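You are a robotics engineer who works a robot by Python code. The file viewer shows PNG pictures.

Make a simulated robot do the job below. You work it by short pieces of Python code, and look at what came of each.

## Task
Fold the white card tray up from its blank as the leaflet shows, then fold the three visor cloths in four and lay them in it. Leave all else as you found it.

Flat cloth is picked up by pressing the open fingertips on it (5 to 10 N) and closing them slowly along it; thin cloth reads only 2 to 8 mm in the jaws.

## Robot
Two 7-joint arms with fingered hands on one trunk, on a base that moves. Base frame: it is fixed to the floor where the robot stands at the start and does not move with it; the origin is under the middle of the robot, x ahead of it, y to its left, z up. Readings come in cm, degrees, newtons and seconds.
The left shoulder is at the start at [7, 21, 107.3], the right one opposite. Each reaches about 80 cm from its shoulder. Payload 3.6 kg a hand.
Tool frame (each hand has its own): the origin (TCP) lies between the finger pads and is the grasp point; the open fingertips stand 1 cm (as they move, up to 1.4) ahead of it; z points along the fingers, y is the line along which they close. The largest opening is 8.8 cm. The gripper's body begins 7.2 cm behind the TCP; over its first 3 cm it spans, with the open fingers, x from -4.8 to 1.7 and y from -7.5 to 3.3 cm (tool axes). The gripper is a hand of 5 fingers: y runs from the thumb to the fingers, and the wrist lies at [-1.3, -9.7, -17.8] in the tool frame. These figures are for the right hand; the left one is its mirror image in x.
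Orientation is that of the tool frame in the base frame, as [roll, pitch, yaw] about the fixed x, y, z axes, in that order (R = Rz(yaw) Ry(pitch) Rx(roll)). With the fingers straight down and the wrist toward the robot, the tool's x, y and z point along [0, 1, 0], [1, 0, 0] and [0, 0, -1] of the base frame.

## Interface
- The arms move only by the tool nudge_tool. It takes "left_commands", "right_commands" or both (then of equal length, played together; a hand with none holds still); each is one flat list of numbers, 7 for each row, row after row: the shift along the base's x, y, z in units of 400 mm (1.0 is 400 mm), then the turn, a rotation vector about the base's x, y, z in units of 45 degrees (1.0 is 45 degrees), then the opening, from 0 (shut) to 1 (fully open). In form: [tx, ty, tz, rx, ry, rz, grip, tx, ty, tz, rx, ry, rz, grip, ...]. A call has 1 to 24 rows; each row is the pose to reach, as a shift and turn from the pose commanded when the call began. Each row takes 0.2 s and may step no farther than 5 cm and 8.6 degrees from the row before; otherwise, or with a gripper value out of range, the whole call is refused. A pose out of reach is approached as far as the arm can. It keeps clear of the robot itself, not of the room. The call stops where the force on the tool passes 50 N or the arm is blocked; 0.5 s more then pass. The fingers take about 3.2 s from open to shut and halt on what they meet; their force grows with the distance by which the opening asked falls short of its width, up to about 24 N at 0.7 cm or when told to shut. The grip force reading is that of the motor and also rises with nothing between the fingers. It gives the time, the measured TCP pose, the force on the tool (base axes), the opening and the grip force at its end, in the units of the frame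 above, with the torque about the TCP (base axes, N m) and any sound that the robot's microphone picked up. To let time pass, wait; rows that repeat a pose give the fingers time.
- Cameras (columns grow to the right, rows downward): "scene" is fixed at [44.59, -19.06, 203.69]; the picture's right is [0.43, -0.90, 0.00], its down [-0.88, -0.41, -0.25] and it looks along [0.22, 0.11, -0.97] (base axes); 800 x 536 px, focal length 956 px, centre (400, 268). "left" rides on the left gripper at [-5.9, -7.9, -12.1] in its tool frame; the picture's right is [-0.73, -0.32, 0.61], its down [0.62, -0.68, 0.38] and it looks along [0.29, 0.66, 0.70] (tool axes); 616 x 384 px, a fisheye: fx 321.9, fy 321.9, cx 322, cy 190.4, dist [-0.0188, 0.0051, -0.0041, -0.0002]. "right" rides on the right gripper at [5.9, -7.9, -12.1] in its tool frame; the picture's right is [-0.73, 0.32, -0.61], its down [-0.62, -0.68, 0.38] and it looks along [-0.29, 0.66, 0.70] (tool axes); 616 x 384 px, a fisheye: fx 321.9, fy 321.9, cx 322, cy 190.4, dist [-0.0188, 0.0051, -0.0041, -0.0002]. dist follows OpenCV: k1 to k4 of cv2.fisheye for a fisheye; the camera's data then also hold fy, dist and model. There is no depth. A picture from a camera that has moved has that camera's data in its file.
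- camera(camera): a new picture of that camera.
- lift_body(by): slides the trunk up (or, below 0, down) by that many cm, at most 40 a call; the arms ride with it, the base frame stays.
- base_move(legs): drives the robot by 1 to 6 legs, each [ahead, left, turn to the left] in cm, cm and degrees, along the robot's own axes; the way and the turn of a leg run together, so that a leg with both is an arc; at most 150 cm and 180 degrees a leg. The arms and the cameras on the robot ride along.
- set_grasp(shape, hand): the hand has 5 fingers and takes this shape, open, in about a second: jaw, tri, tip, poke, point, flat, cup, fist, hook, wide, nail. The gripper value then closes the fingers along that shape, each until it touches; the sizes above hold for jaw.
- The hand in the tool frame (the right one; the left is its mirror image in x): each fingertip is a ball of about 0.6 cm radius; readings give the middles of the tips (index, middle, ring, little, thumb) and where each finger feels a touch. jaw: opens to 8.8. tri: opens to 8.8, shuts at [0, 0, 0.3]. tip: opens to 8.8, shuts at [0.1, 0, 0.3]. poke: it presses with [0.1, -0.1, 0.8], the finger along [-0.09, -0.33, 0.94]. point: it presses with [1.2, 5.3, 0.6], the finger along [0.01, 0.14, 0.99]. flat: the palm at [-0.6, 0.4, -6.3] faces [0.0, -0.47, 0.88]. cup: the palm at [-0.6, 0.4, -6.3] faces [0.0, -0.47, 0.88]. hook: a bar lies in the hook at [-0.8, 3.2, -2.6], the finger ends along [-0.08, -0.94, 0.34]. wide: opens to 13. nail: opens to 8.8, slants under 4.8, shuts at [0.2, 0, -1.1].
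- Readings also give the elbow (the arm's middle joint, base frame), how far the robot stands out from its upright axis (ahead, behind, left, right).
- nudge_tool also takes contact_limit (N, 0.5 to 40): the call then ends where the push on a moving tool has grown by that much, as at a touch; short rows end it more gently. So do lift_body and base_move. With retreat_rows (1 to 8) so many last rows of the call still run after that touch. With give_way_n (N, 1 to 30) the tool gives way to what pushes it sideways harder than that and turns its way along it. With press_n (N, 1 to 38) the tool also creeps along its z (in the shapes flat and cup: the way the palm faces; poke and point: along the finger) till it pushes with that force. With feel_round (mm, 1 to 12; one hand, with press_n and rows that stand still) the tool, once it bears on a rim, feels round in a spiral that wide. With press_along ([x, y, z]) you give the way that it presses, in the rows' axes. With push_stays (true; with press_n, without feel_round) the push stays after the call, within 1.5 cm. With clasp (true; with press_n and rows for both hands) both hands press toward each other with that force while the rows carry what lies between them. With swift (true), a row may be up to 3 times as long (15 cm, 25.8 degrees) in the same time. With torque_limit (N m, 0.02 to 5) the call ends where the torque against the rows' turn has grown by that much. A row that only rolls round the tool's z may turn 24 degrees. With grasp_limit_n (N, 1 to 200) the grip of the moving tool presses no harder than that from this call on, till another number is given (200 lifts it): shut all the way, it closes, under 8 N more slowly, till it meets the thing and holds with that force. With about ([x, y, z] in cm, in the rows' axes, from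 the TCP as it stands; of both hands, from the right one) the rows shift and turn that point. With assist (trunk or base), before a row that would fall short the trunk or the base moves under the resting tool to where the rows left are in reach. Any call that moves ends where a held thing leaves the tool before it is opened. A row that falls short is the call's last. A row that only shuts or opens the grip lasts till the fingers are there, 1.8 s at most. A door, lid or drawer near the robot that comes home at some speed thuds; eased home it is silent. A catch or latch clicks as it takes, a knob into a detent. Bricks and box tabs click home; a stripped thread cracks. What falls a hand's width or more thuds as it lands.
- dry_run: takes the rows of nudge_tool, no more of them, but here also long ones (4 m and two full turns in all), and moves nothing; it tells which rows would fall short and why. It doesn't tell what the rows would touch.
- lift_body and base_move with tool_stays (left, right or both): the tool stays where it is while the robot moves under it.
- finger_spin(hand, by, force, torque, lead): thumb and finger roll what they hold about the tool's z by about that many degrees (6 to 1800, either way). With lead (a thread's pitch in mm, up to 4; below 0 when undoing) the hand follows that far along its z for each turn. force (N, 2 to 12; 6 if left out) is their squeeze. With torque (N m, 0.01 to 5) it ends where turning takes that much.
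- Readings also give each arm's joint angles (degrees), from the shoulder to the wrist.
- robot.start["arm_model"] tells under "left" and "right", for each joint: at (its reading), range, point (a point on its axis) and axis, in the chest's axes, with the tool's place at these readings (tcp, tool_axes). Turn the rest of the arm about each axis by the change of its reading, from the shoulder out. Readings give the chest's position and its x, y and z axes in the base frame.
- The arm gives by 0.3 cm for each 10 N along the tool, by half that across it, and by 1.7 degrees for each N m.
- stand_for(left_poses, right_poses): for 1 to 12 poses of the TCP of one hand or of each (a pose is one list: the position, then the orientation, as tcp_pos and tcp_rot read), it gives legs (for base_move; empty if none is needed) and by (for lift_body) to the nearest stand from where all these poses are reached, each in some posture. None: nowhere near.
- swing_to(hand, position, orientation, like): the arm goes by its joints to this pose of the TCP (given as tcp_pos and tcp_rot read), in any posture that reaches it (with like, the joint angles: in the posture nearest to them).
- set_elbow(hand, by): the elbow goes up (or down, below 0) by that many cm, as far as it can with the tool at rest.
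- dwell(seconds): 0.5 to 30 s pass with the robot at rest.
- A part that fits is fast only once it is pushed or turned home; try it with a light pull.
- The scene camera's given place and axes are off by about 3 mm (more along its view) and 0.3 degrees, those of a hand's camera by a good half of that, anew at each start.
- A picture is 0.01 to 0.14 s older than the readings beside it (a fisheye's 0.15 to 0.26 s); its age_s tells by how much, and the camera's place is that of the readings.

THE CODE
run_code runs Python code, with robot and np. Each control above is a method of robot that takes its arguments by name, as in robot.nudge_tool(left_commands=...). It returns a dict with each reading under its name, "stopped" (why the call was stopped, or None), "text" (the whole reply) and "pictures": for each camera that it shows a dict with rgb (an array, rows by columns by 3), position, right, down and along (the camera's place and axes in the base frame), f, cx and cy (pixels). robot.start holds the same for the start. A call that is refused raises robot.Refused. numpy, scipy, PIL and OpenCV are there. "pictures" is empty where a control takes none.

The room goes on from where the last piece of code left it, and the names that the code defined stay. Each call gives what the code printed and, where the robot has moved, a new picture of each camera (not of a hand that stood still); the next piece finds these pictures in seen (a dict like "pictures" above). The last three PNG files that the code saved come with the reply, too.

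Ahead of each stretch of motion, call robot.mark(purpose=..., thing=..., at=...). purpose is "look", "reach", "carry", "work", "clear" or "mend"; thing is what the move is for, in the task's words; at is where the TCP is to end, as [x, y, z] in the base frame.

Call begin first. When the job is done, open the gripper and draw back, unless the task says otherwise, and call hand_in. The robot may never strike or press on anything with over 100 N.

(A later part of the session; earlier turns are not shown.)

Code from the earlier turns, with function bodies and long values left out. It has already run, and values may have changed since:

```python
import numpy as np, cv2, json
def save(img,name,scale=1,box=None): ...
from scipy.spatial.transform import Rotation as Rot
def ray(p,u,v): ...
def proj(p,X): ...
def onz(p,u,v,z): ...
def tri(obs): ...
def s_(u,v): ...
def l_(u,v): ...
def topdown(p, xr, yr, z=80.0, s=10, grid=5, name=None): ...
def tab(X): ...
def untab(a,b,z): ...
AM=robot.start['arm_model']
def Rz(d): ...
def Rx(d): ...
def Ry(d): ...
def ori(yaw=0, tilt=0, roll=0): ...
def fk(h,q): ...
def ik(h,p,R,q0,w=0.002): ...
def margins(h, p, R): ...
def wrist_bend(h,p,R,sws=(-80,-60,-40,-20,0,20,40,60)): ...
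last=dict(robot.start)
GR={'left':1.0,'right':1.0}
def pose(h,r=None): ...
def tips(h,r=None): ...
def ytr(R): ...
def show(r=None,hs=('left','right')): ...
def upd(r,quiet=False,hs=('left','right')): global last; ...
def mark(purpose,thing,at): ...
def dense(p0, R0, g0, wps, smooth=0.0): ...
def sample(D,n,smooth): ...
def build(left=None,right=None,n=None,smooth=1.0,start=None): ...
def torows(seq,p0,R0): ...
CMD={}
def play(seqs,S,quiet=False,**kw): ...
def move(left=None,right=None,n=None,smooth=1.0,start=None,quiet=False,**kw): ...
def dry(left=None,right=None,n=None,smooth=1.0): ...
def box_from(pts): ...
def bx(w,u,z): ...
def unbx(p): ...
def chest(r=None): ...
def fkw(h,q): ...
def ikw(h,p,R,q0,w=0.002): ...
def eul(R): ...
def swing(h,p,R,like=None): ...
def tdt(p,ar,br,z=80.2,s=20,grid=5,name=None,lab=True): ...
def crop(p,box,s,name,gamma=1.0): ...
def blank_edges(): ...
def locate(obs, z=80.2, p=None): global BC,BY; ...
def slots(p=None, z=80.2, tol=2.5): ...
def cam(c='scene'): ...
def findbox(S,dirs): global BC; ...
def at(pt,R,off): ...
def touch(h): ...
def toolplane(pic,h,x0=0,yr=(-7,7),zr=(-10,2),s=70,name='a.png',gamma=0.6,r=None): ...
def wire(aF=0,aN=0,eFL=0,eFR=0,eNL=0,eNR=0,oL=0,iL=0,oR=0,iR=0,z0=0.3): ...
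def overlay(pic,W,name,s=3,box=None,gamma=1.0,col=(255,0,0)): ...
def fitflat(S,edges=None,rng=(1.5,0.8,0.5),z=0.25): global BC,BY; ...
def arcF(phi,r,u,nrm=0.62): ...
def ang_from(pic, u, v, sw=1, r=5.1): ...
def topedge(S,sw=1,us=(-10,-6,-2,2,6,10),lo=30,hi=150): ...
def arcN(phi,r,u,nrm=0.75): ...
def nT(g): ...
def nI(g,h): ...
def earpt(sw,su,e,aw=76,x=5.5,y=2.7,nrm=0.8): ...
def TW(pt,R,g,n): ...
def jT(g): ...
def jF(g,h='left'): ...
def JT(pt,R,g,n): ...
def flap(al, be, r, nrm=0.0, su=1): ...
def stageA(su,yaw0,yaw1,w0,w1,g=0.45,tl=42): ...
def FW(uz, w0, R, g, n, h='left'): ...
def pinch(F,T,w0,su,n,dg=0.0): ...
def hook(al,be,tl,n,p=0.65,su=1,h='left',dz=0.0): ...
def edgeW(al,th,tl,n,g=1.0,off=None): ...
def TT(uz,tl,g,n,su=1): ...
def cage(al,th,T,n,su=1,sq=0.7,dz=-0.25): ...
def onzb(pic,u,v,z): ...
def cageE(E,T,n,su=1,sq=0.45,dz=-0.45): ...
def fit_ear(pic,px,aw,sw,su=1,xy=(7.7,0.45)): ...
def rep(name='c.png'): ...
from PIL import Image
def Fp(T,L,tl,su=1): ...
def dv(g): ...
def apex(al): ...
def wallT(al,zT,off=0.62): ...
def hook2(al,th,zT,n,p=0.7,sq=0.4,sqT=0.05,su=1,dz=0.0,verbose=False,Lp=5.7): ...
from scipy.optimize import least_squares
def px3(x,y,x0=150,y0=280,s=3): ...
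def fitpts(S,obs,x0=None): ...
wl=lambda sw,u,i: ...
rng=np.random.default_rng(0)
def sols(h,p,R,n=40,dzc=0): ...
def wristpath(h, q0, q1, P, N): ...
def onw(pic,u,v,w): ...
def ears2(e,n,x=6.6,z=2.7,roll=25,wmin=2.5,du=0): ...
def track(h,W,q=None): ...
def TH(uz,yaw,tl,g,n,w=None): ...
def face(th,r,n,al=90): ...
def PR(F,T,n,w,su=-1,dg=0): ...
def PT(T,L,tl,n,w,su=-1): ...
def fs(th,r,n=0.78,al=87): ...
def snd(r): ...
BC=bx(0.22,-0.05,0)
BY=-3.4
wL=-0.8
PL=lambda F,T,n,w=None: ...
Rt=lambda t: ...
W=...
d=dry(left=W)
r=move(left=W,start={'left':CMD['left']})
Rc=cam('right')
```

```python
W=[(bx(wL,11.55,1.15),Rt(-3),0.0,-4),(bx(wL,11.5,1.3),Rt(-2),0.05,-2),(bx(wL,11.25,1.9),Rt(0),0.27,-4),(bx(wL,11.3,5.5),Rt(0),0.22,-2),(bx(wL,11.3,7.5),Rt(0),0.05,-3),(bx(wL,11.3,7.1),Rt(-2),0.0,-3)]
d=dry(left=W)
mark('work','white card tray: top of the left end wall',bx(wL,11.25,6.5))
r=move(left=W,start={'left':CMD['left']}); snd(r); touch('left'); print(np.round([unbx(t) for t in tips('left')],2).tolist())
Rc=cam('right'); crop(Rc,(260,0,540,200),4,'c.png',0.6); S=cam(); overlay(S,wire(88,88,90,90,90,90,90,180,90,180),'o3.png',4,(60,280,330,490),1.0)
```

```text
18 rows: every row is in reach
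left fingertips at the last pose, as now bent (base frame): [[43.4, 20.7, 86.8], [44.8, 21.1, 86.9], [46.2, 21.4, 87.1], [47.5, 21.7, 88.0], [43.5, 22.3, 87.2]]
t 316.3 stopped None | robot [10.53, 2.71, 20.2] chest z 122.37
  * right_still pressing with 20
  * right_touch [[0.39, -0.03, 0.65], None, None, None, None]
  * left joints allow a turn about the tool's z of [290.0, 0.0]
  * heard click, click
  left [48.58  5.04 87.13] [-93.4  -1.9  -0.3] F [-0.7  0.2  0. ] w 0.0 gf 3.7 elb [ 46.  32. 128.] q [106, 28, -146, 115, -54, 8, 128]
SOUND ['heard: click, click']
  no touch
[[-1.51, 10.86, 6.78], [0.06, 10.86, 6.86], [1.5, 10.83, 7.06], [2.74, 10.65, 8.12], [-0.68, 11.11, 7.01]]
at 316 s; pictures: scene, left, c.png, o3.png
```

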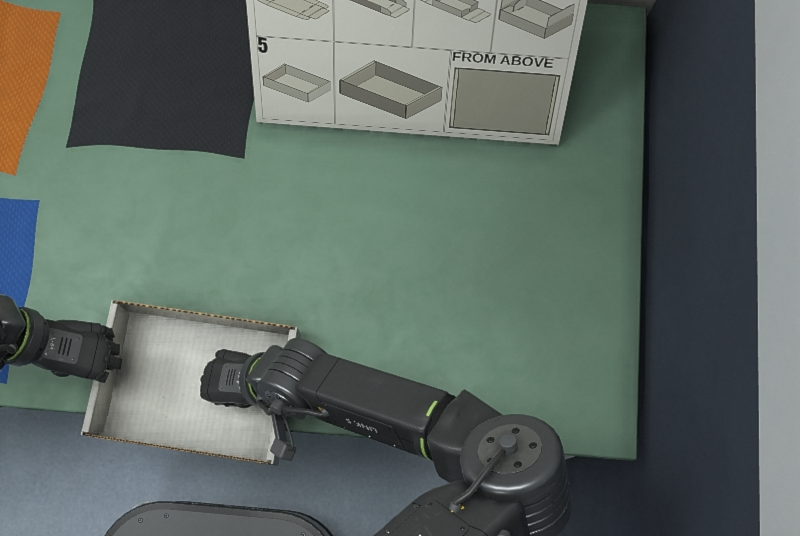

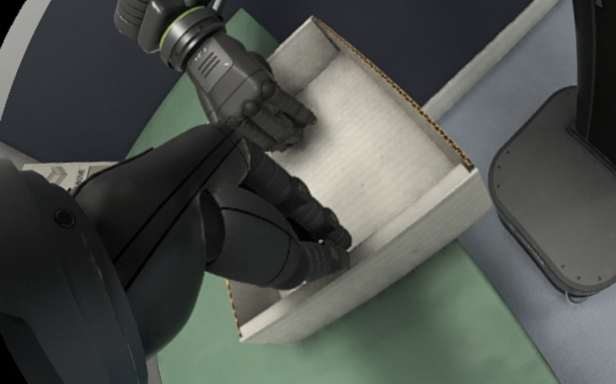

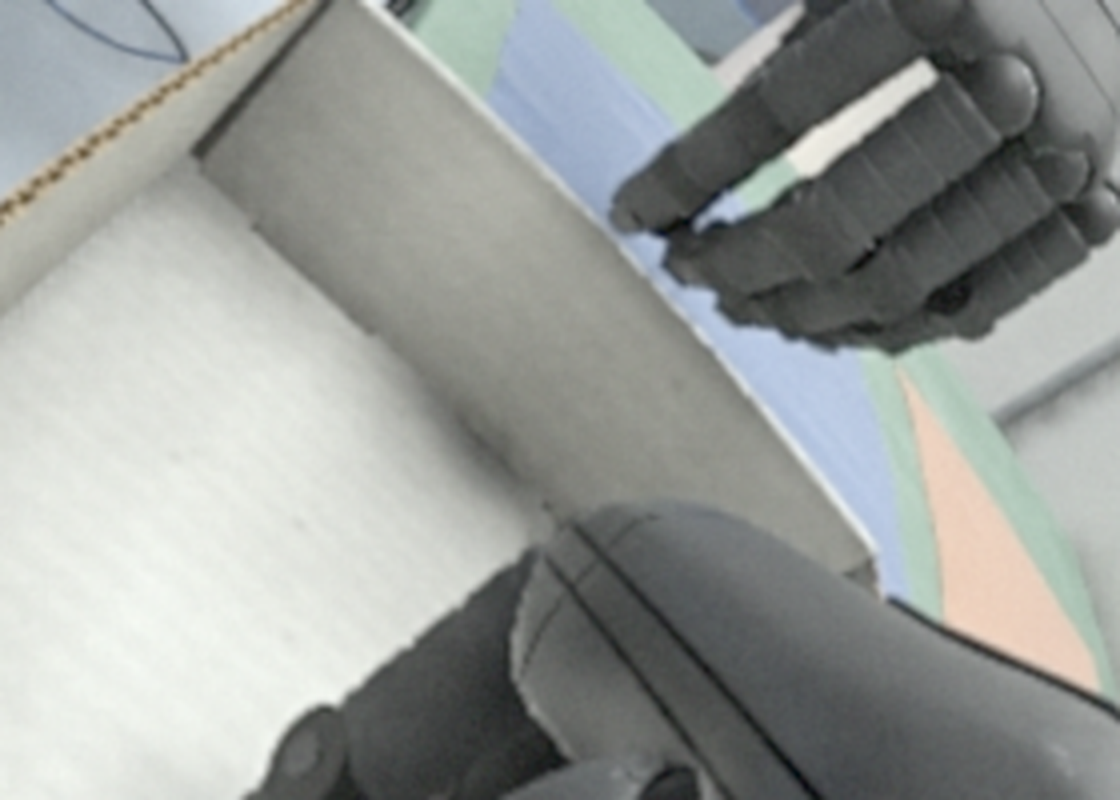

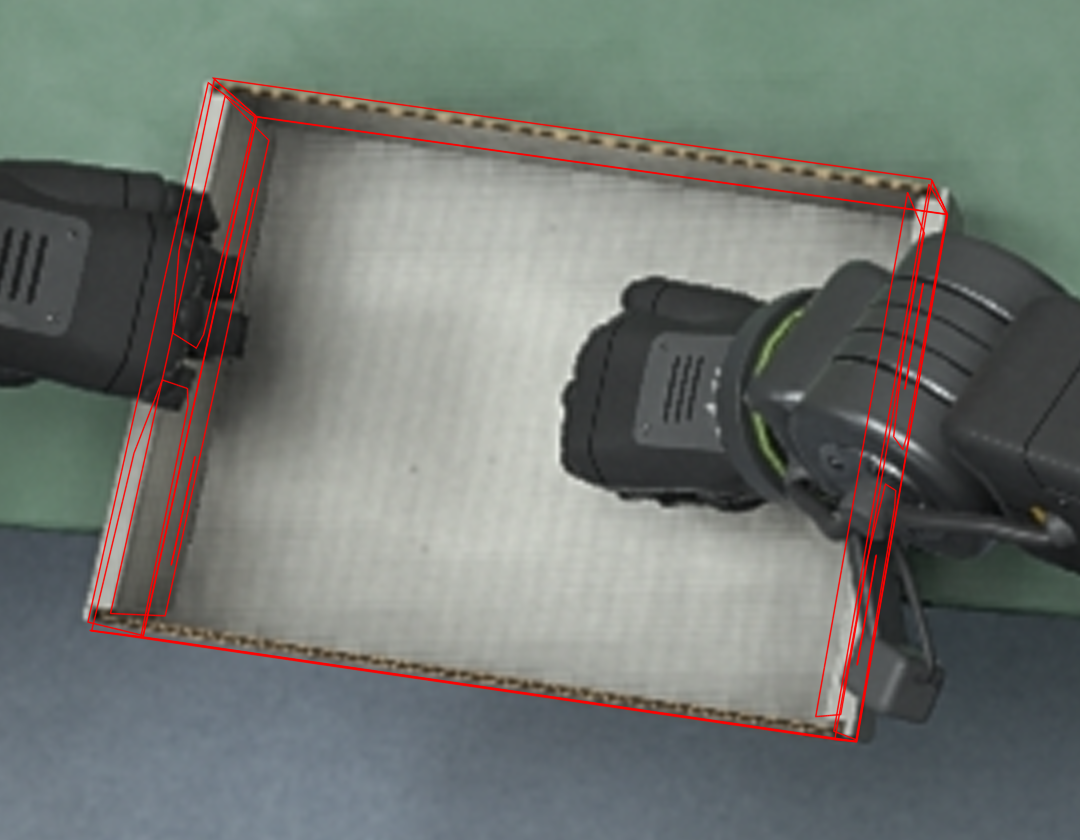

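```python
pr,Rr=pose('right'); GR['right']=0.0
WL=[(bx(wL,11.3,6.9),Rt(3),0.25,-4),(bx(wL,11.3,3.9),Rt(7),0.25,-3),(bx(wL,11.3,3.8),Rt(7),0.0,-5)]
WR=[(pr+[0,0,4],Rr,0.05,-3),(pr+[-1,-2,10],ori(BY+80,8),0.3,-5),(pr+[-1,-2,10],ori(BY+80,8),0.3,-4)]
d=dry(left=WL,right=WR)
mark('reach','white card tray',WL[-1][0])
r=move(left=WL,right=WR,grasp_limit_n=14); snd(r); touch('left')
pl,Rl=pose('left'); C2=np.array([61.,-11.,80]); pl2=C2+Rz(-BY)@(pl-BC); Rl2=Rz(-BY)@Rl
W2=[(pl2,Rl2,0.0,-10)]; d=dry(left=W2)
```

```text
12 rows: every row is in reach
left fingertips at the last pose, as now bent (base frame): [[43.0, 21.5, 83.6], [44.6, 21.9, 83.6], [45.9, 22.4, 83.9], [47.1, 22.8, 84.9], [43.7, 22.0, 83.8]]
right fingertips at the last pose, as now bent (base frame): [[47.6, 3.4, 90.2], [49.2, 3.7, 90.3], [50.5, 4.1, 90.5], [51.7, 4.3, 91.5], [48.4, 3.5, 90.7]]
t 320.6 stopped None | robot [10.54, 2.71, 20.2] chest z 122.3
  * left_touch [[-0.49, 0.64, 0.32], [0.87, 0.65, 0.19], [2.26, 0.45, -0.1], [3.52, 0.41, -1.14], [-0.08, -0.3, 0.23]]
  * left joints allow a turn about the tool's z of [270.0, -10.0]
  * right joints allow a turn about the tool's z of [0.0, -270.0]
  left [48.59  5.21 83.83] [-93.6   6.9   0.1] F [-0.4 -0.  -0.2] w 0.9 gf 14.1 elb [ 43.  38. 120.] q [88, 40, -132, 110, -54, 13, 113]
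  right [ 46.51 -13.5   90.43] [76.7  7.6 -0.2] F [-0.6 -0.3 -0.3] w 2.48 gf 0.0 elb [ 32. -49. 118.] q [78, 66, -110, 129, -103, 26, 163]
SOUND []
  touch idx off [ 0.01 -0.4   0.05] box [-1.33 10.6   3.59] centre [-1.34 10.21  3.69]
  touch mid off [-0.1  -0.34 -0.06] box [ 0.03 10.6   3.72] centre [ 0.13 10.26  3.7 ]
  touch ring off [-0.09 -0.48 -0.12] box [ 1.42 10.83  3.99] centre [ 1.51 10.34  3.93]
  touch lit off [-0.07 -0.54 -0.11] box [ 2.68 10.99  5.02] centre [ 2.75 10.44  4.97]
  touch thb off [0.03 0.37 0.16] box [-0.92 11.54  3.57] centre [-0.94 11.93  3.68]
10 rows: every row is in reach
left fingertips at the last pose, as now bent (base frame): [[56.1, 20.3, 83.7], [57.5, 20.8, 83.8], [58.7, 21.4, 84.0], [59.8, 22.0, 85.0], [55.9, 22.0, 83.7]]
at 321 s; pictures: scene, right, left
```

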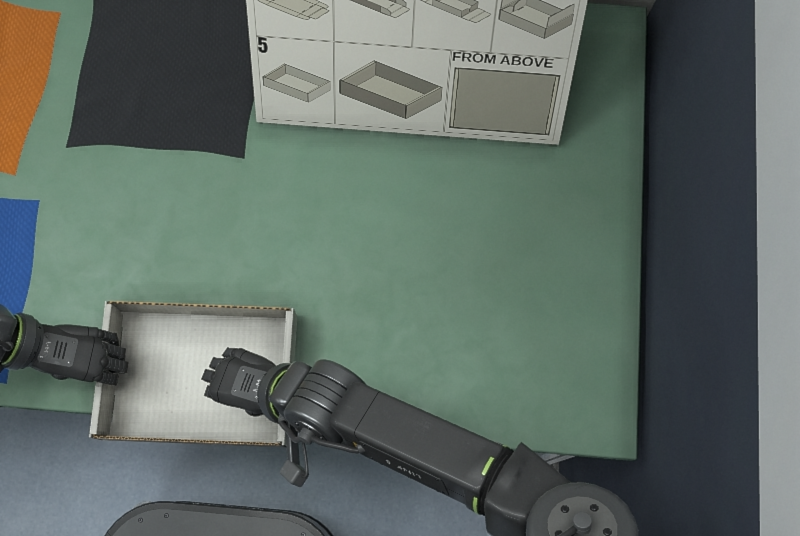

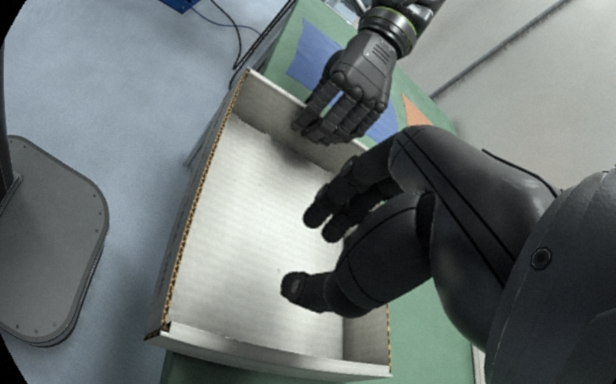

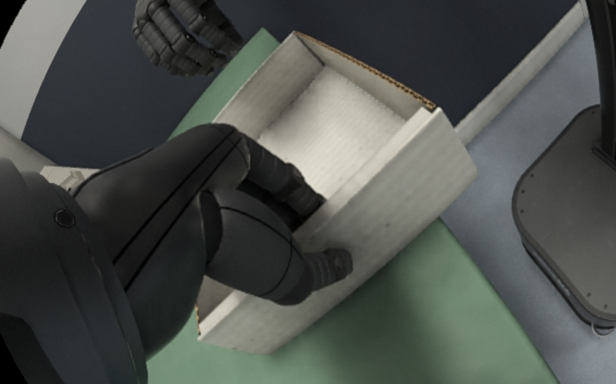

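```python
pl2=np.array([60.2,0.3,83.7]); Rl2=ori(-96.5,5)
mark('carry','white card tray',pl2)
r=move(left=[(pl2,Rl2,0.0,-9)]); snd(r); touch('left')
S=cam(); BC=np.array([61,-11,80.]); BY=0.0
overlay(S,wire(88,88,90,90,90,90,90,180,90,180),'o3.png',3,(90,180,400,420),1.0)
```

```text
t 322.9 stopped None | robot [10.53, 2.71, 20.2] chest z 122.3
  * left_touch [[-0.43, 0.75, 0.24], [0.81, 0.54, 0.35], [2.26, 0.36, 0.04], [3.49, 0.43, -1.08], [0.04, -0.31, 0.25]]
  * left joints allow a turn about the tool's z of [60.0, -30.0]
  left [60.1   0.31 83.79] [-96.5   5.1  -0.1] F [-1.2  0.5  1.8] w 0.78 gf 14.4 elb [ 46.  30. 116.] q [80, 26, -116, 79, -44, 34, 104]
SOUND []
  touch idx off [ 0.07 -0.29 -0.03] box [10.48  6.33  3.62] centre [10.39  6.04  3.61]
  touch mid off [-0.13 -0.44  0.04] box [11.72  6.46  3.49] centre [11.83  6.02  3.57]
  touch ring off [-0.09 -0.57  0.02] box [13.18  6.59  3.78] centre [13.24  6.02  3.85]
  touch lit off [-0.19 -0.35  0.01] box [14.42  6.55  4.9 ] centre [14.59  6.19  4.94]
  touch thb off [0.13 0.43 0.08] box [11.    7.35  3.51] centre [10.9   7.8   3.56]
at 323 s; pictures: scene, left, o3.png
```

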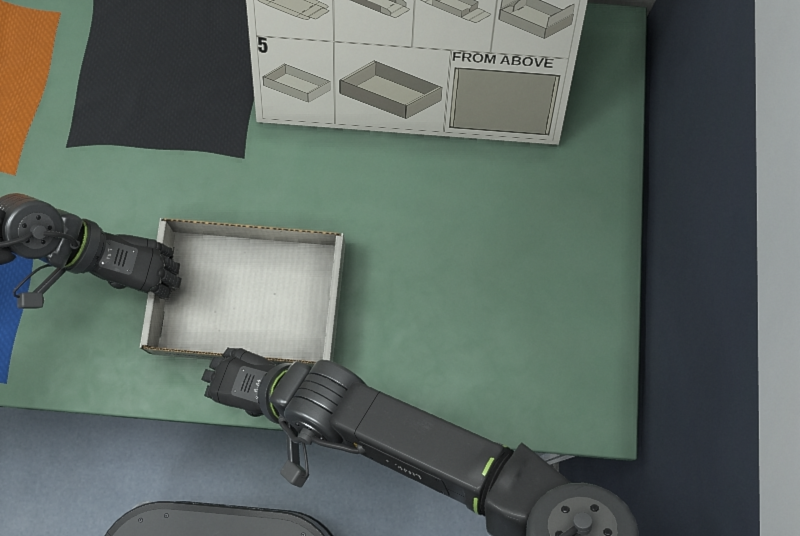

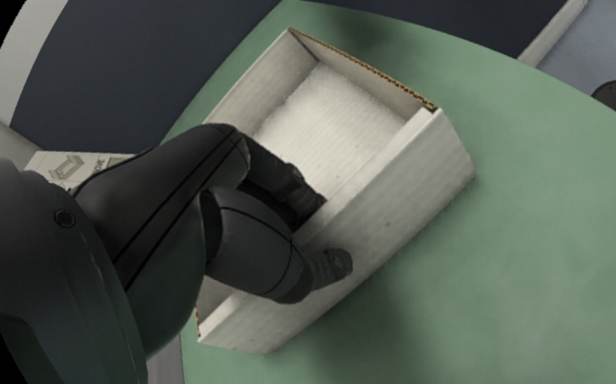

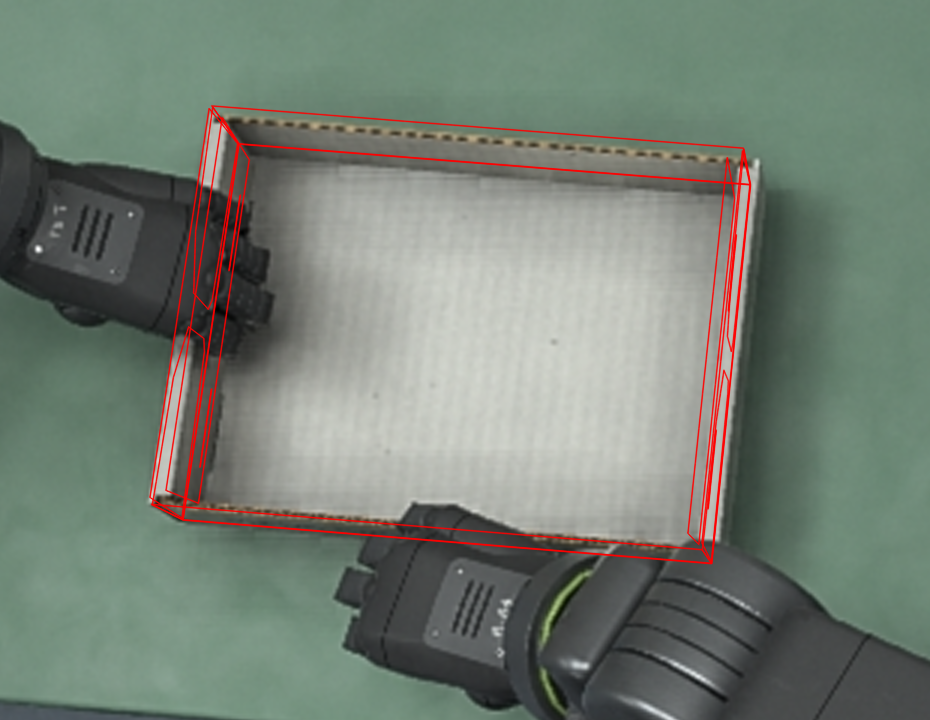

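```python
BC=np.array([60.75,-11.35,80.]); BY=0.0
st=robot.start
for h in ('left','right'): print(st[h+'_tcp_pos'],st[h+'_tcp_rot'],st[h+'_joint angles'])
print(st['chest position'])
c,C=chest(); print(c,C.round(2))
for h in ('left','right'):
    p,R,pts=fkw(h,last[h+'_joint angles']); print(h,[ (x-c).round(1).tolist() for x in pts], np.linalg.norm(pts[3]-pts[1]).round(1),np.linalg.norm(pts[5]-pts[3]).round(1))
def ikc(h,p,R,q0,c,w=0.002): return ik(h,np.array(p)-c,R,np.array(q0,float),w)
def fam(h,p,R,c,n=24):
    rg=np.array(AM[h]['range']); out=[]
    for i in range(n):
        q,e=ikc(h,p,R,rng.uniform(rg[:,0],rg[:,1]),c)
        if e<0.1: out.append((q.round(0),(fk(h,q)[2][3]).round(0),round(min(np.minimum(q-rg[:,0],rg[:,1]-q)))))
    out.sort(key=lambda o:-o[2]); return out
for cz in (122,112):
  c=np.array([11.,26,cz])
  for h,p in (('left',(59.5,41,81)),('right',(59.5,21,81))):
    print(cz,h)
    for o in fam(h,p,ori(0),c)[:6]: print('  ',*o)
```

```text
[55.04, 14.23, 95.59] [180.0, 0.0, 90.0] [112.9, 43.7, -107.0, 110.3, 70.0, -69.1, 71.9]
[46.4, -32.86, 96.43] [180.0, 0.0, 90.0] [-6.3, 133.3, -3.0, 124.6, 90.5, -29.5, 51.3]
[0.26, -0.05, 107.27]
[ 11.33890755  -1.58056178 122.3       ] [[ 1.  0.  0.]
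 [-0.  1. -0.]
 [-0.  0.  1.]]
left [[6.8, 14.3, 0.0], [6.8, 21.1, 0.0], [15.0, 25.0, -1.4], [35.0, 31.9, -6.2], [41.7, 27.0, -11.2], [51.1, 13.0, -21.5], [50.7, 9.3, -25.6]] 30.8 29.3
right [[6.7, -14.2, 0.0], [6.7, -21.0, 0.0], [10.4, -29.4, -0.8], [21.1, -47.9, -4.1], [26.6, -41.1, -8.5], [33.3, -23.8, -15.4], [34.2, -20.1, -19.3]] 30.8 29.3
122 left
   [  79.   40. -122.  108.   22.  -57.  103.] [31. 39. -6.] 24
   [  79.   40. -122.  108.   22.  -57.  103.] [31. 39. -6.] 24
   [  69.   44. -109.  108.   21.  -60.   93.] [ 29.  40. -10.] 21
   [  64.   45. -102.  108.   20.  -62.   89.] [ 28.  41. -11.] 19
   [ 57.  45. -94. 108.  20. -63.  84.] [ 27.  41. -13.] 18
   [ 51.  45. -87. 108.  19. -65.  79.] [ 25.  41. -15.] 16
122 right
   [  86.   18. -131.  102.   31.  -60.  117.] [ 36. -28.  -4.] 16
   [  69.   27. -109.  102.   24.  -69.   99.] [ 33. -32. -11.] 12
   [  89.   15. -136.  102. -148.   57.  -58.] [ 37. -27.  -2.] 11
   [  4. -10. -19. 102. -19. -73.  17.] [ 12. -15. -30.] 8
   [  69.   27. -109.  102. -156.   69.  -81.] [ 33. -32. -11.] 8
   [  5.  -6. -22. 102. -16. -74.  21.] [ 12. -17. -30.] 7
112 left
   [  98.   43. -127.  120. -144.   60.  -79.] [31. 40.  2.] 20
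   [  94.   45. -122.  120. -144.   62.  -83.] [30. 41.  0.] 19
   [  95.   44. -122.  120. -144.   62.  -82.] [30. 41.  0.] 19
   [  92.   46. -119.  120.   36.  -63.   95.] [30. 41. -1.] 18
   [ 50.  48. -70. 120.  28. -79.  69.] [ 25.  42. -14.] 2
   [ 112.   31. -145.  120. -145.   50.  -63.] [33. 36.  8.] 2
112 right
   [ 106.   17. -135.  113.   44.  -58.  119.] [ 36. -28.   6.] 12
   [  91.   27. -117.  113.   40.  -70.  104.] [ 35. -32.  -1.] 11
   [ 112.   10. -143.  113. -135.   51.  -52.] [ 36. -24.  10.] 4
   [ 75.  31. -99. 113.  34. -79.  92.] [ 33. -34.  -7.] 2
   [  75.   31.  -99.  113. -146.   79.  -88.] [ 33. -34.  -7.] 2
   [ 75.  31. -99. 113.  34. -79.  92.] [ 33. -34.  -7.] 2
at 323 s; pictures: none, as the robot has not moved
```

```python
def best(h,p,R,c,q0=(75,35,-115,90,20,-55,100)):
    rg=np.array(AM[h]['range']); q0=np.array(q0,float); mid=rg.mean(1); half=(rg[:,1]-rg[:,0])/2
    def f(q):
        pp,RR,_=fk(h,q); m=half-np.abs(q-mid); m[3]=rg[3,1]-q[3]
        return np.r_[pp-(np.array(p)-c),Rot.from_matrix(RR@R.T).as_rotvec()*30,0.02*np.maximum(25-m,0),0.001*(q-q0)]
    s=least_squares(f,q0,bounds=(rg[:,0]+1,rg[:,1]-1)); return s.x.round(0).astype(int).tolist(),round(float(np.linalg.norm(f(s.x)[:6])),1)
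for nm,a,bl,br,cands in (('blue',59.5,41,21,[(11,22,122),(11,28,122)]),('orange',87.5,44.5,24,[(20,22,115),(24,22,118),(24,28,122),(20,30,115),(24,28,112)]),('black',92.5,14,-6,[(24,22,115),(27,22,118),(24,12,115),(24,5,118),(27,12,122)])):
    for c in cands:
        c=np.array(c,float)+[0.8,0,0]; print(nm,c,best('left',(a,bl,81),ori(0),c),best('right',(a,br,81),ori(0),c))
```

```text
blue [ 11.8  22.  122. ] ([76, 48, -119, 110, 20, -54, 98], 0.0) ([82, 13, -126, 99, 32, -64, 116], 0.0)
blue [ 11.8  28.  122. ] ([79, 37, -123, 109, 22, -60, 106], 0.0) ([81, 25, -125, 105, 27, -63, 111], 0.0)
orange [ 20.8  22.  115. ] ([81, 35, -107, 68, 60, -39, 54], 0.0) ([73, 1, -94, 47, 47, -55, 63], 0.0)
orange [ 24.8  22.  118. ] ([83, 38, -116, 78, 50, -37, 69], 0.0) ([75, 5, -105, 60, 46, -55, 78], 0.0)
orange [ 24.8  28.  122. ] ([77, 29, -115, 72, 44, -39, 77], 0.0) ([73, 12, -109, 63, 43, -48, 79], 0.0)
orange [ 20.8  30.  115. ] ([81, 26, -106, 67, 55, -45, 63], 0.0) ([79, 14, -103, 61, 52, -50, 66], 0.0)
orange [ 24.8  28.  112. ] ([87, 35, -110, 84, 52, -49, 70], 0.0) ([85, 17, -108, 76, 52, -56, 78], 0.0)
black [ 24.8  22.  115. ] ([72, -21, -90, 14, 51, -47, 50], 0.4) ([78, 38, -102, 61, 67, -37, 39], 0.0)
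black [ 27.8  22.  118. ] ([68, -12, -91, 34, 41, -53, 63], 0.0) ([81, 41, -113, 69, 60, -32, 53], 0.0)
black [ 24.8  12.  115. ] ([77, 6, -100, 50, 53, -51, 63], 0.0) ([80, 28, -105, 64, 58, -42, 56], 0.0)
black [ 24.8   5.  118. ] ([76, 15, -104, 55, 53, -44, 62], 0.0) ([76, 18, -105, 56, 54, -43, 62], 0.0)
black [ 27.8  12.  122. ] ([71, 6, -106, 51, 46, -46, 72], 0.0) ([76, 27, -114, 65, 50, -35, 70], 0.0)
at 323 s; pictures: none, as the robot has not moved
```

```python
Rc=cam('right'); S=cam()
Image.fromarray(Rc['rgb']).resize((1232,768)).save('r.png')
tdt(Rc,(40,110),(-15,62),80.2,12,5,'t1.png'); tdt(S,(40,110),(-15,62),80.2,12,5,'t2.png')
```

```text
at 323 s; pictures: r.png, t1.png, t2.png
```

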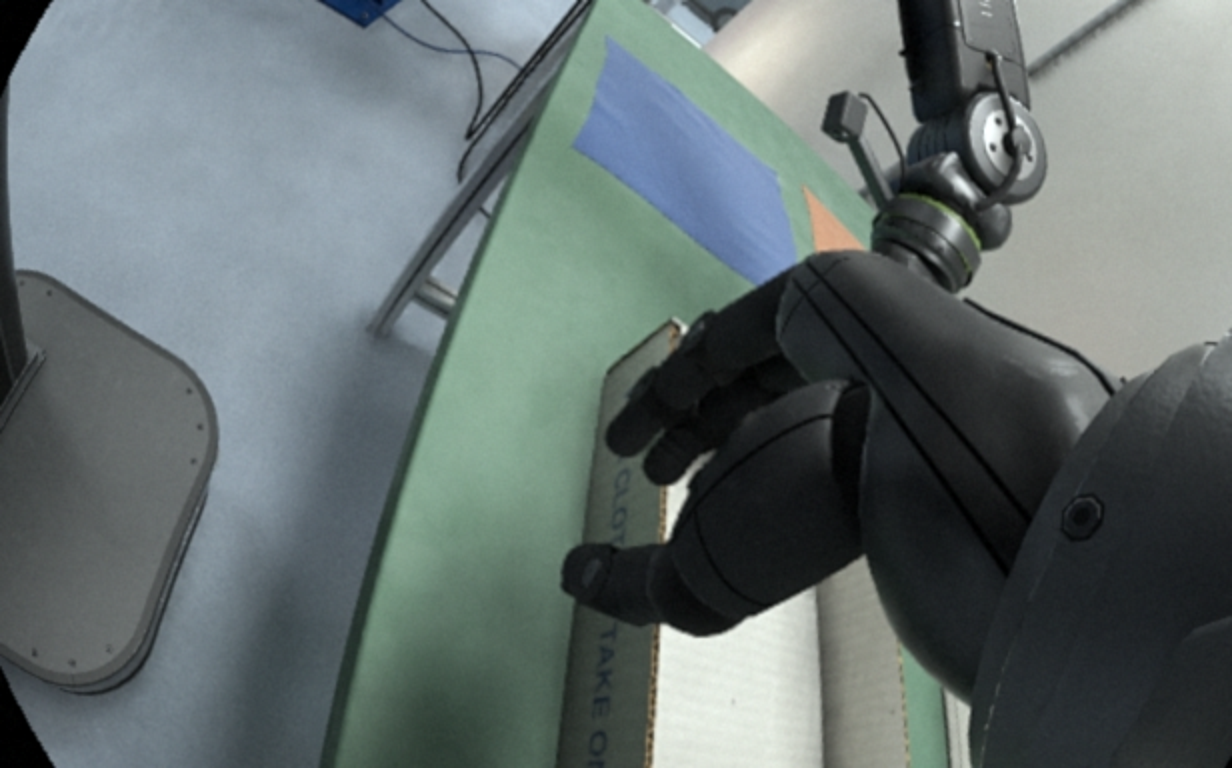

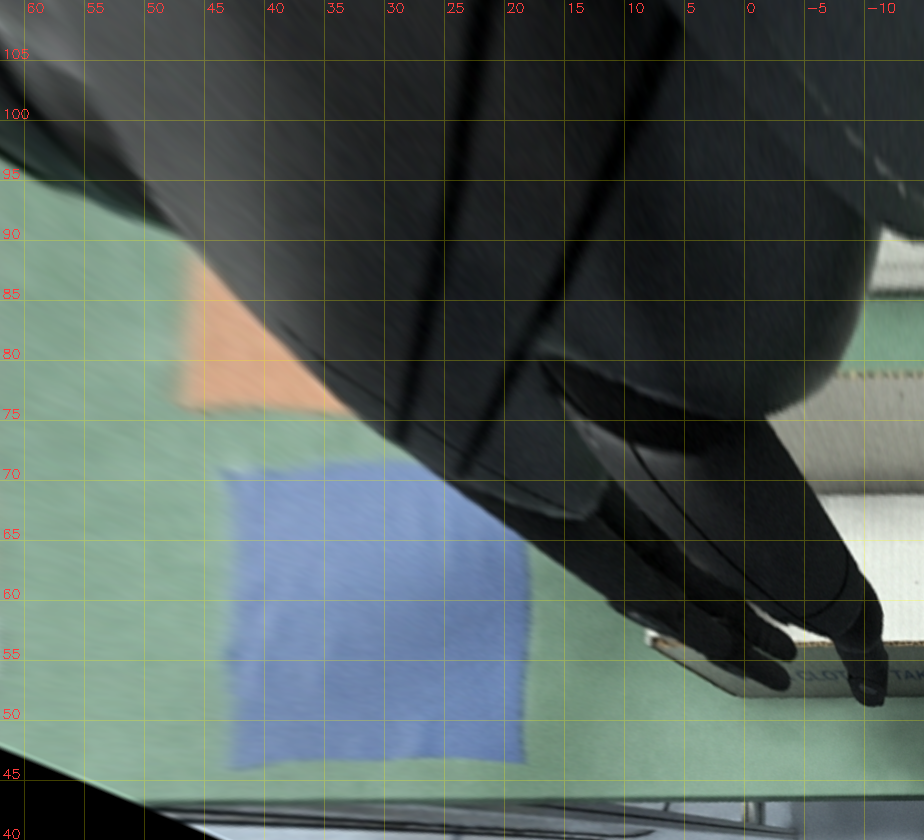

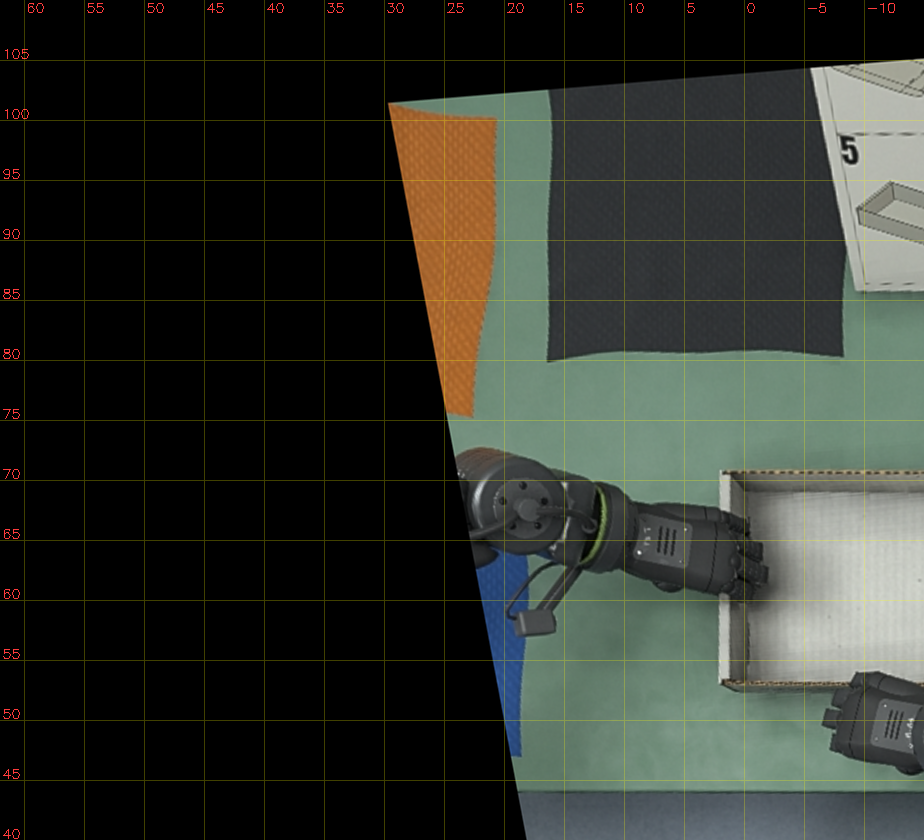

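```python
print('leg foot',tab(onz(Rc,190,165,0)).round(1),'table corner',tab(onz(Rc,298,2,80.1)).round(1))
c,C=chest()
tL=np.array([57.,13.9,93]); tR=np.array([57.,-5.6,93])
qL,e=best('left',tL,ori(0),c); qR,e2=best('right',tR,ori(0),c); print(qL,e,qR,e2)
pl,Rl=pose('left'); pr,Rr=pose('right')
qL0=ikw('left',pl+[0,0.3,4.5],Rl,last['left_joint angles'],0.01)[0]
def wristpath(h,q0,q1,P,N,R1=None):
    P=np.array(P,float); s0=np.r_[0,np.cumsum(np.linalg.norm(np.diff(P,axis=0),axis=1))]; s0/=s0[-1]; out=[]; q0=np.array(q0,float); q1=np.array(q1,float)
    off=P[0]-fkw(h,q0)[0]
    for s in np.linspace(0,1,N+1)[1:]:
        ql=q0+(q1-q0)*s; pd=np.array([np.interp(s,s0,P[:,k]) for k in range(3)])
        f=lambda x:np.r_[fkw(h,np.r_[x,ql[4:]])[0]+off*(1-s)-pd,0.01*(x-ql[:4])]
        x=least_squares(f,ql[:4]).x; q=np.r_[x,ql[4:]]; p,R,pts=fkw(h,q); out.append((pd,R,q,pts))
    if R1 is not None:
        dR=Rot.from_matrix(R1@out[-1][1].T).as_rotvec(); out=[(o[0],Rot.from_rotvec(dR*(i+1)/N).as_matrix()@o[1],o[2],o[3]) for i,o in enumerate(out)]
    return out
wl_=wristpath('left',qL0,qL,[pl+[0,0.3,4.5],[59,5,92],tL],14,ori(0))
wr_=wristpath('right',last['right_joint angles'],qR,[pr,[51,-11,93],tR],16,ori(0))
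for w in wl_[1::3]: print('L',w[0].round(1),ytr(w[1]),w[2].round(0),w[3][3].round(0))
for w in wr_[1::3]: print('R',w[0].round(1),ytr(w[1]),w[2].round(0),w[3][3].round(0))
WL=[(pl,Rl,0.25,-3),(pl+[0,0.3,4.5],Rl,0.35,-3)]+[(w[0],w[1],0.45,-1) for w in wl_]
WR=[(pr,Rr,0.3,-4)]+[(w[0],w[1],0.45,-1) for w in wr_]
d=dry(left=WL,right=WR)
```

```text
leg foot [48.7 61.3  0. ] table corner [43.5 49.8 80.1]
[99, 47, -125, 127, 36, -64, 100] 0.0 [105, 19, -129, 120, 45, -65, 119] 0.0
L [59.7  2.2 89.7] [-81.4  13.2  -2.1] [  89.   36. -121.   93.  -32.   22.  107.] [ 44.  35. 120.]
L [59.1  4.6 91.7] [-55.8  19.2  -9.3] [  91.   46. -126.  108.  -15.    0.  105.] [ 41.  40. 121.]
L [58.4  7.7 92.3] [-31.8  15.5 -14.4] [  94.   51. -128.  119.    2.  -21.  103.] [ 39.  42. 122.]
L [57.7 10.8 92.6] [-13.9   7.6 -11.2] [  97.   52. -128.  126.   19.  -43.  102.] [ 39.  42. 123.]
L [57.  13.9 93. ] [-0. -0. -0.] [  99.   47. -125.  127.   36.  -64.  100.] [ 41.  40. 124.]
R [ 47.8 -12.8  91.2] [64.  15.1 10.3] [  81.   66. -115.  125.  -84.   14.  158.] [ 32. -50. 119.]
R [ 49.9 -11.6  92.4] [40.8 19.5 26.2] [  84.   65. -123.  125.  -57.   -3.  149.] [ 33. -49. 119.]
R [ 51.9 -10.2  93. ] [21.5 14.8 34.6] [  89.   60. -130.  127.  -29.  -20.  141.] [ 35. -48. 120.]
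R [53.8 -8.5 93. ] [11.3  7.2 29.4] [  97.   49. -133.  130.   -1.  -37.  133.] [ 40. -44. 123.]
R [55.7 -6.8 93. ] [ 5.7  2.2 13.2] [ 103.   32. -132.  127.   27.  -54.  125.] [ 45. -37. 127.]
20 rows: every row is in reach
left fingertips at the last pose, as now bent (base frame): [[49.6, 33.0, 92.6], [49.1, 34.3, 92.6], [48.5, 35.6, 92.9], [48.0, 36.7, 94.0], [47.9, 32.8, 92.7]]
right fingertips at the last pose, as now bent (base frame): [[56.9, 15.9, 92.7], [57.4, 14.6, 92.6], [57.9, 13.3, 93.0], [58.5, 12.2, 94.0], [53.5, 14.0, 92.7]]
at 323 s; pictures: scene
```

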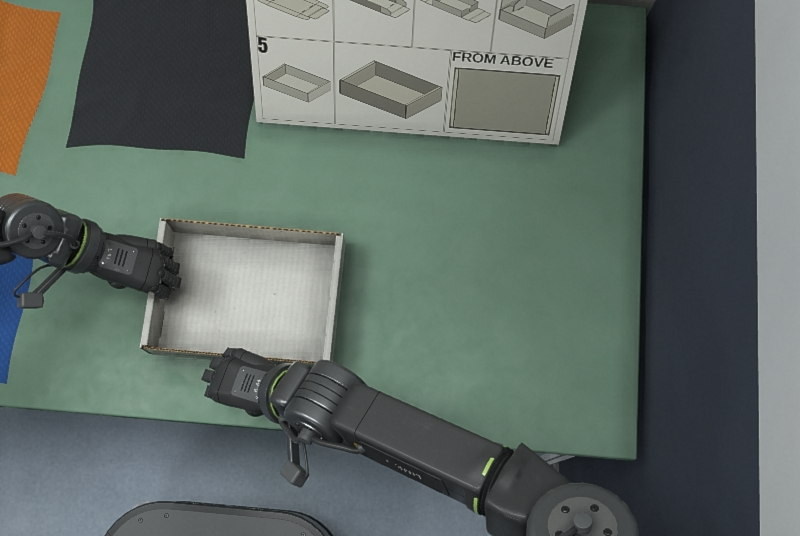

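```python
mark('clear','white card tray',tL)
r=move(left=WL,right=WR,grasp_limit_n=200); snd(r)
def robot_tab(r=None):
    r=r or last; x,y,h=r['robot x, y, heading']; return tab(np.array([x,y,0]))[:2],h-20.6
print(robot_tab())
def drive(a,b,**kw):
    (a0,b0),h=robot_tab(); d=Rz(-h)@np.array([a-a0,b-b0,0]); r=robot.base_move(legs=[[round(float(d[0]),1),round(float(d[1]),1),0]],**kw); upd(r); snd(r); print(robot_tab()); return r
if not r['stopped']:
    mark('reach','blue visor cloth',(57,20.6,93))
    drive(11,25.0)
```

```text
t 328.0 stopped None | robot [10.53, 2.71, 20.2] chest z 122.35
  * left joints allow a turn about the tool's z of [40.0, -100.0]
  * right joints allow a turn about the tool's z of [110.0, -60.0]
  left [57.01 14.01 92.93] [ 0.3 -0.2  0. ] F [-0.5 -0.7 -0.2] w 3.91 gf 0.1 elb [ 42.  39. 128.] q [107, 42, -135, 128, 36, -60, 108]
  right [56.96 -5.49 92.95] [-0.2 -0.1  0.1] F [-0.6 -0.4 -0.4] w 3.78 gf 0.1 elb [ 47. -30. 128.] q [105, 19, -129, 120, 45, -66, 119]
SOUND []
(array([10.81019778, -1.16817122]), -0.40000000000000213)
t 330.4 stopped None | robot [1.87, 26.97, 20.8] chest z 122.34
  left [57.05 40.14 92.93] [ 0.4 -0.2  0. ] F [-0.7 -0.2 -0.3] w 3.91 gf 0.1 elb [ 42.  65. 128.] q [107, 42, -135, 128, 36, -60, 108]
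  right [57.03 20.64 92.98] [-0.1  0.   0. ] F [-0.2 -0.9  0.4] w 3.78 gf 0.0 elb [ 47.  -4. 128.] q [105, 19, -129, 120, 45, -66, 119]
SOUND []
(array([11.23960059, 24.5875818 ]), 0.1999999999999993)
at 330 s; pictures: scene, right, left
```

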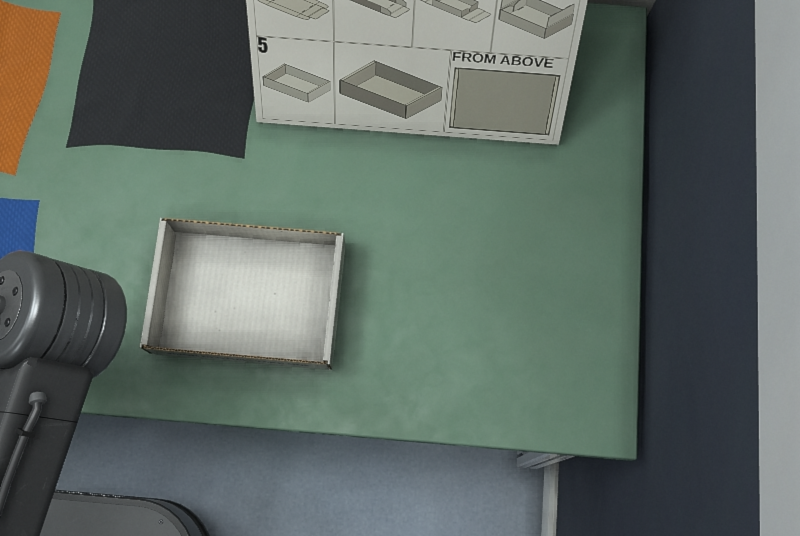

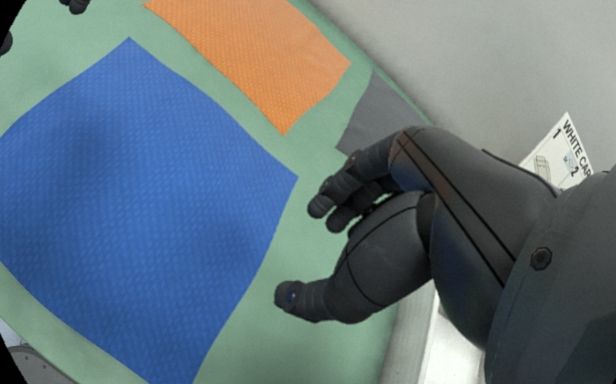

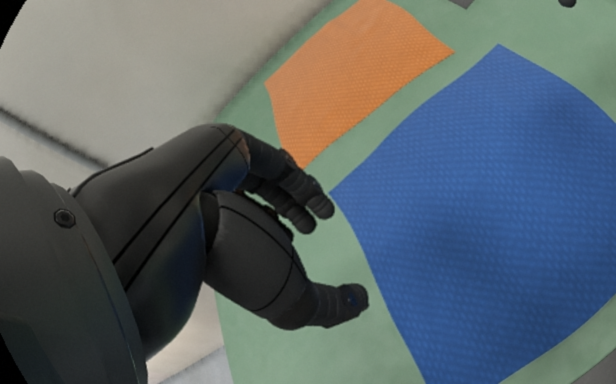

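```python
L=cam('left'); Rc=cam('right')
a=tdt(L,(42,105),(12,52),80.2,14,5); b=tdt(Rc,(42,105),(12,52),80.2,14,5); Image.fromarray(np.hstack([a,b])).save('t1.png')
def cmask(im,col):
    im=im.astype(float); r,g,b=im[...,0],im[...,1],im[...,2]
    if col=='blue': return (b>g*1.25)&(b>r*1.5)&(b>60)
    if col=='orange': return (r>g*1.25)&(r>b*1.6)&(r>80)
    if col=='black': return (np.abs(g-r)<0.12*g+4)&(g<125)
def outline(pic,col,ar,br,z=80.2,s=10):
    im=tdt(pic,ar,br,z,s,0); m=cmask(im,col).astype(np.uint8); m=cv2.morphologyEx(m,cv2.MORPH_OPEN,np.ones((3,3)))
    n,lab,st_,_=cv2.connectedComponentsWithStats(m); k=1+np.argmax(st_[1:,4]); m=lab==k
    A=ar[1]-np.arange(m.shape[0])/s; B=br[1]-np.arange(m.shape[1])/s
    return m,A,B
def edges(pic,col,ar,br,bs=(),as_=(),z=80.2):
    m,A,B=outline(pic,col,ar,br,z)
    for b in bs:
        j=np.argmin(abs(B-b)); i=np.where(m[:,j])[0]
        if len(i): print('  b',b,'a from',round(A[i[-1]],2),'to',round(A[i[0]],2),'mid',round((A[i[-1]]+A[i[0]])/2,2))
    for a in as_:
        i=np.argmin(abs(A-a)); j=np.where(m[i])[0]
        if len(j): print('  a',a,'b from',round(B[j[-1]],2),'to',round(B[j[0]],2),'mid',round((B[j[-1]]+B[j[0]])/2,2))
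for P in (L,Rc): print('cam'); edges(P,'blue',(42,75),(12,50),(19.5,21,25,30,35,40,42),(50,55,59.4,65,70))
```

```text
cam
  b 19.5 a from 56.0 to 72.1 mid 64.05
  b 21 a from 54.8 to 72.0 mid 63.4
  b 25 a from 51.1 to 72.0 mid 61.55
  b 30 a from 47.2 to 72.5 mid 59.85
  b 35 a from 47.2 to 72.3 mid 59.75
  b 40 a from 47.9 to 71.7 mid 59.8
  b 42 a from 49.1 to 71.6 mid 60.35
  a 50 b from 25.9 to 43.6 mid 34.75
  a 55 b from 20.8 to 43.7 mid 32.25
  a 59.4 b from 18.3 to 43.7 mid 31.0
  a 65 b from 18.6 to 43.4 mid 31.0
  a 70 b from 19.1 to 43.8 mid 31.45
cam
  b 19.5 a from 48.6 to 71.7 mid 60.15
  b 21 a from 47.7 to 71.6 mid 59.65
  b 25 a from 47.5 to 71.6 mid 59.55
  b 30 a from 47.3 to 72.1 mid 59.7
  b 35 a from 47.3 to 71.9 mid 59.6
  b 40 a from 51.3 to 71.3 mid 61.3
  b 42 a from 52.9 to 71.2 mid 62.05
  a 50 b from 19.1 to 38.5 mid 28.8
  a 55 b from 18.8 to 43.4 mid 31.1
  a 59.4 b from 18.5 to 43.3 mid 30.9
  a 65 b from 18.8 to 43.1 mid 30.95
  a 70 b from 19.3 to 43.6 mid 31.45
at 330 s; pictures: t1.png
```

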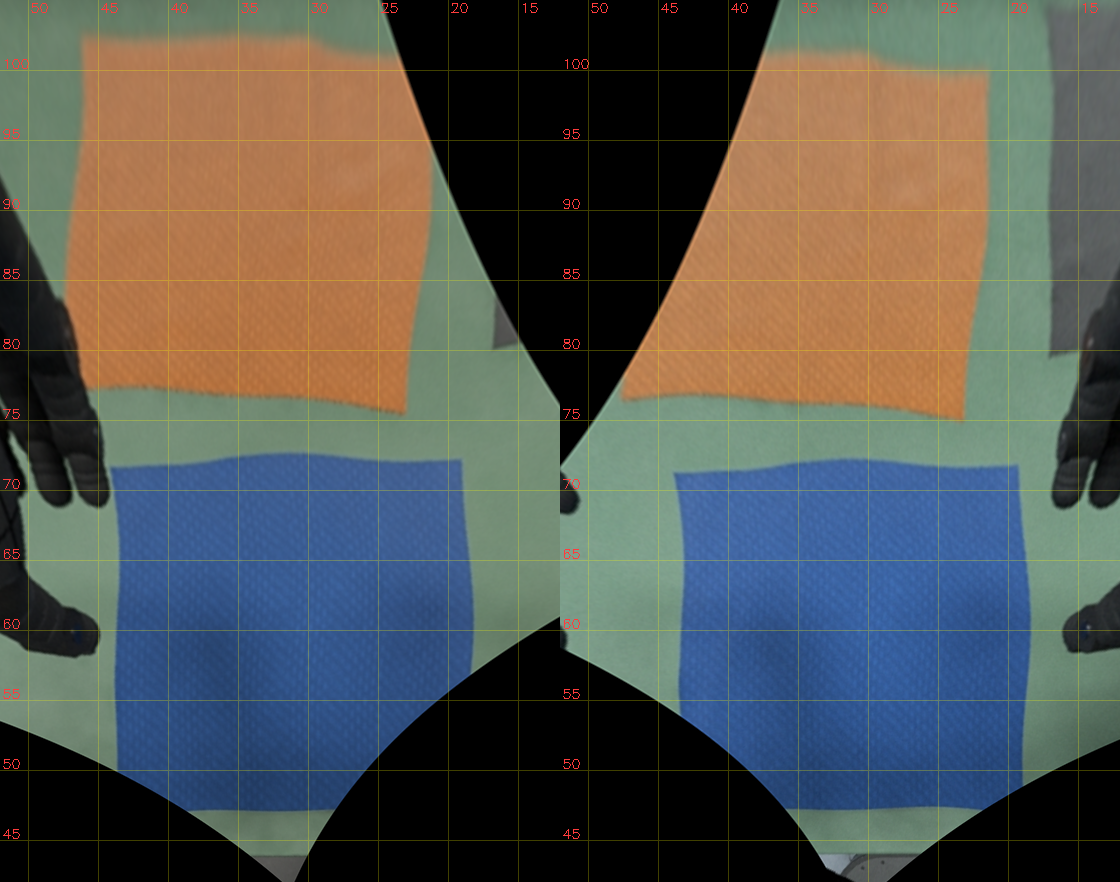

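```python
R0=ori(0)
pL=np.array([59.35,40.7,81.6]); pR=np.array([59.55,21.2,81.6])
mark('reach','blue visor cloth',pR)
r=move(left=[(pL+[-0.3,0,3],R0,0.45,-4),(pL,R0,0.45,-3)],right=[(pR+[-0.3,0,3],R0,0.45,-4),(pR,R0,0.45,-3)],quiet=True)
def cpinch(hs,f=7,nc=12,g0=0.45):
    P={h:pose(h) for h in hs}
    r=move(**{h:[(P[h][0],P[h][1],g0,-4),(P[h][0],P[h][1],0.0,-nc),(P[h][0],P[h][1],0.0,-3)] for h in hs},press_n=f,smooth=0)
    for h in hs: touch(h); print(' ',h,np.round(tips(h),2).tolist())
    return r
r=cpinch(('left','right'))
```

```text
t 341.2 stopped None | robot [1.87, 26.97, 20.8] chest z 122.37
  * left_mean force [-0.16, 0.0, 6.29]
  * right_mean force [-0.31, -0.12, 6.25]
  * left joints allow a turn about the tool's z of [60.0, -110.0]
  * right joints allow a turn about the tool's z of [100.0, -160.0]
  left [59.34 40.59 81.  ] [-0.1  0.3  0. ] F [-0.3 -1.7  6.5] w 0.4 gf 23.5 elb [ 42.  64. 116.] q [78, 42, -122, 109, 20, -57, 103]
  right [59.45 21.12 80.99] [-0.   0.2  0.2] F [-1.4  3.7  6.8] w 0.4 gf 24.1 elb [ 48.  -3. 117.] q [83, 16, -128, 101, 30, -62, 116]
  no touch
  left [[60.24, 39.57, 80.65], [59.9, 41.47, 80.84], [59.73, 42.84, 81.01], [59.86, 44.15, 82.02], [59.3, 40.15, 80.98]]
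  no touch
  right [[60.12, 21.54, 80.69], [60.36, 20.27, 80.68], [59.84, 18.8, 80.9], [59.91, 17.64, 82.03], [59.68, 20.92, 81.18]]
at 342 s; pictures: scene, right, left
```

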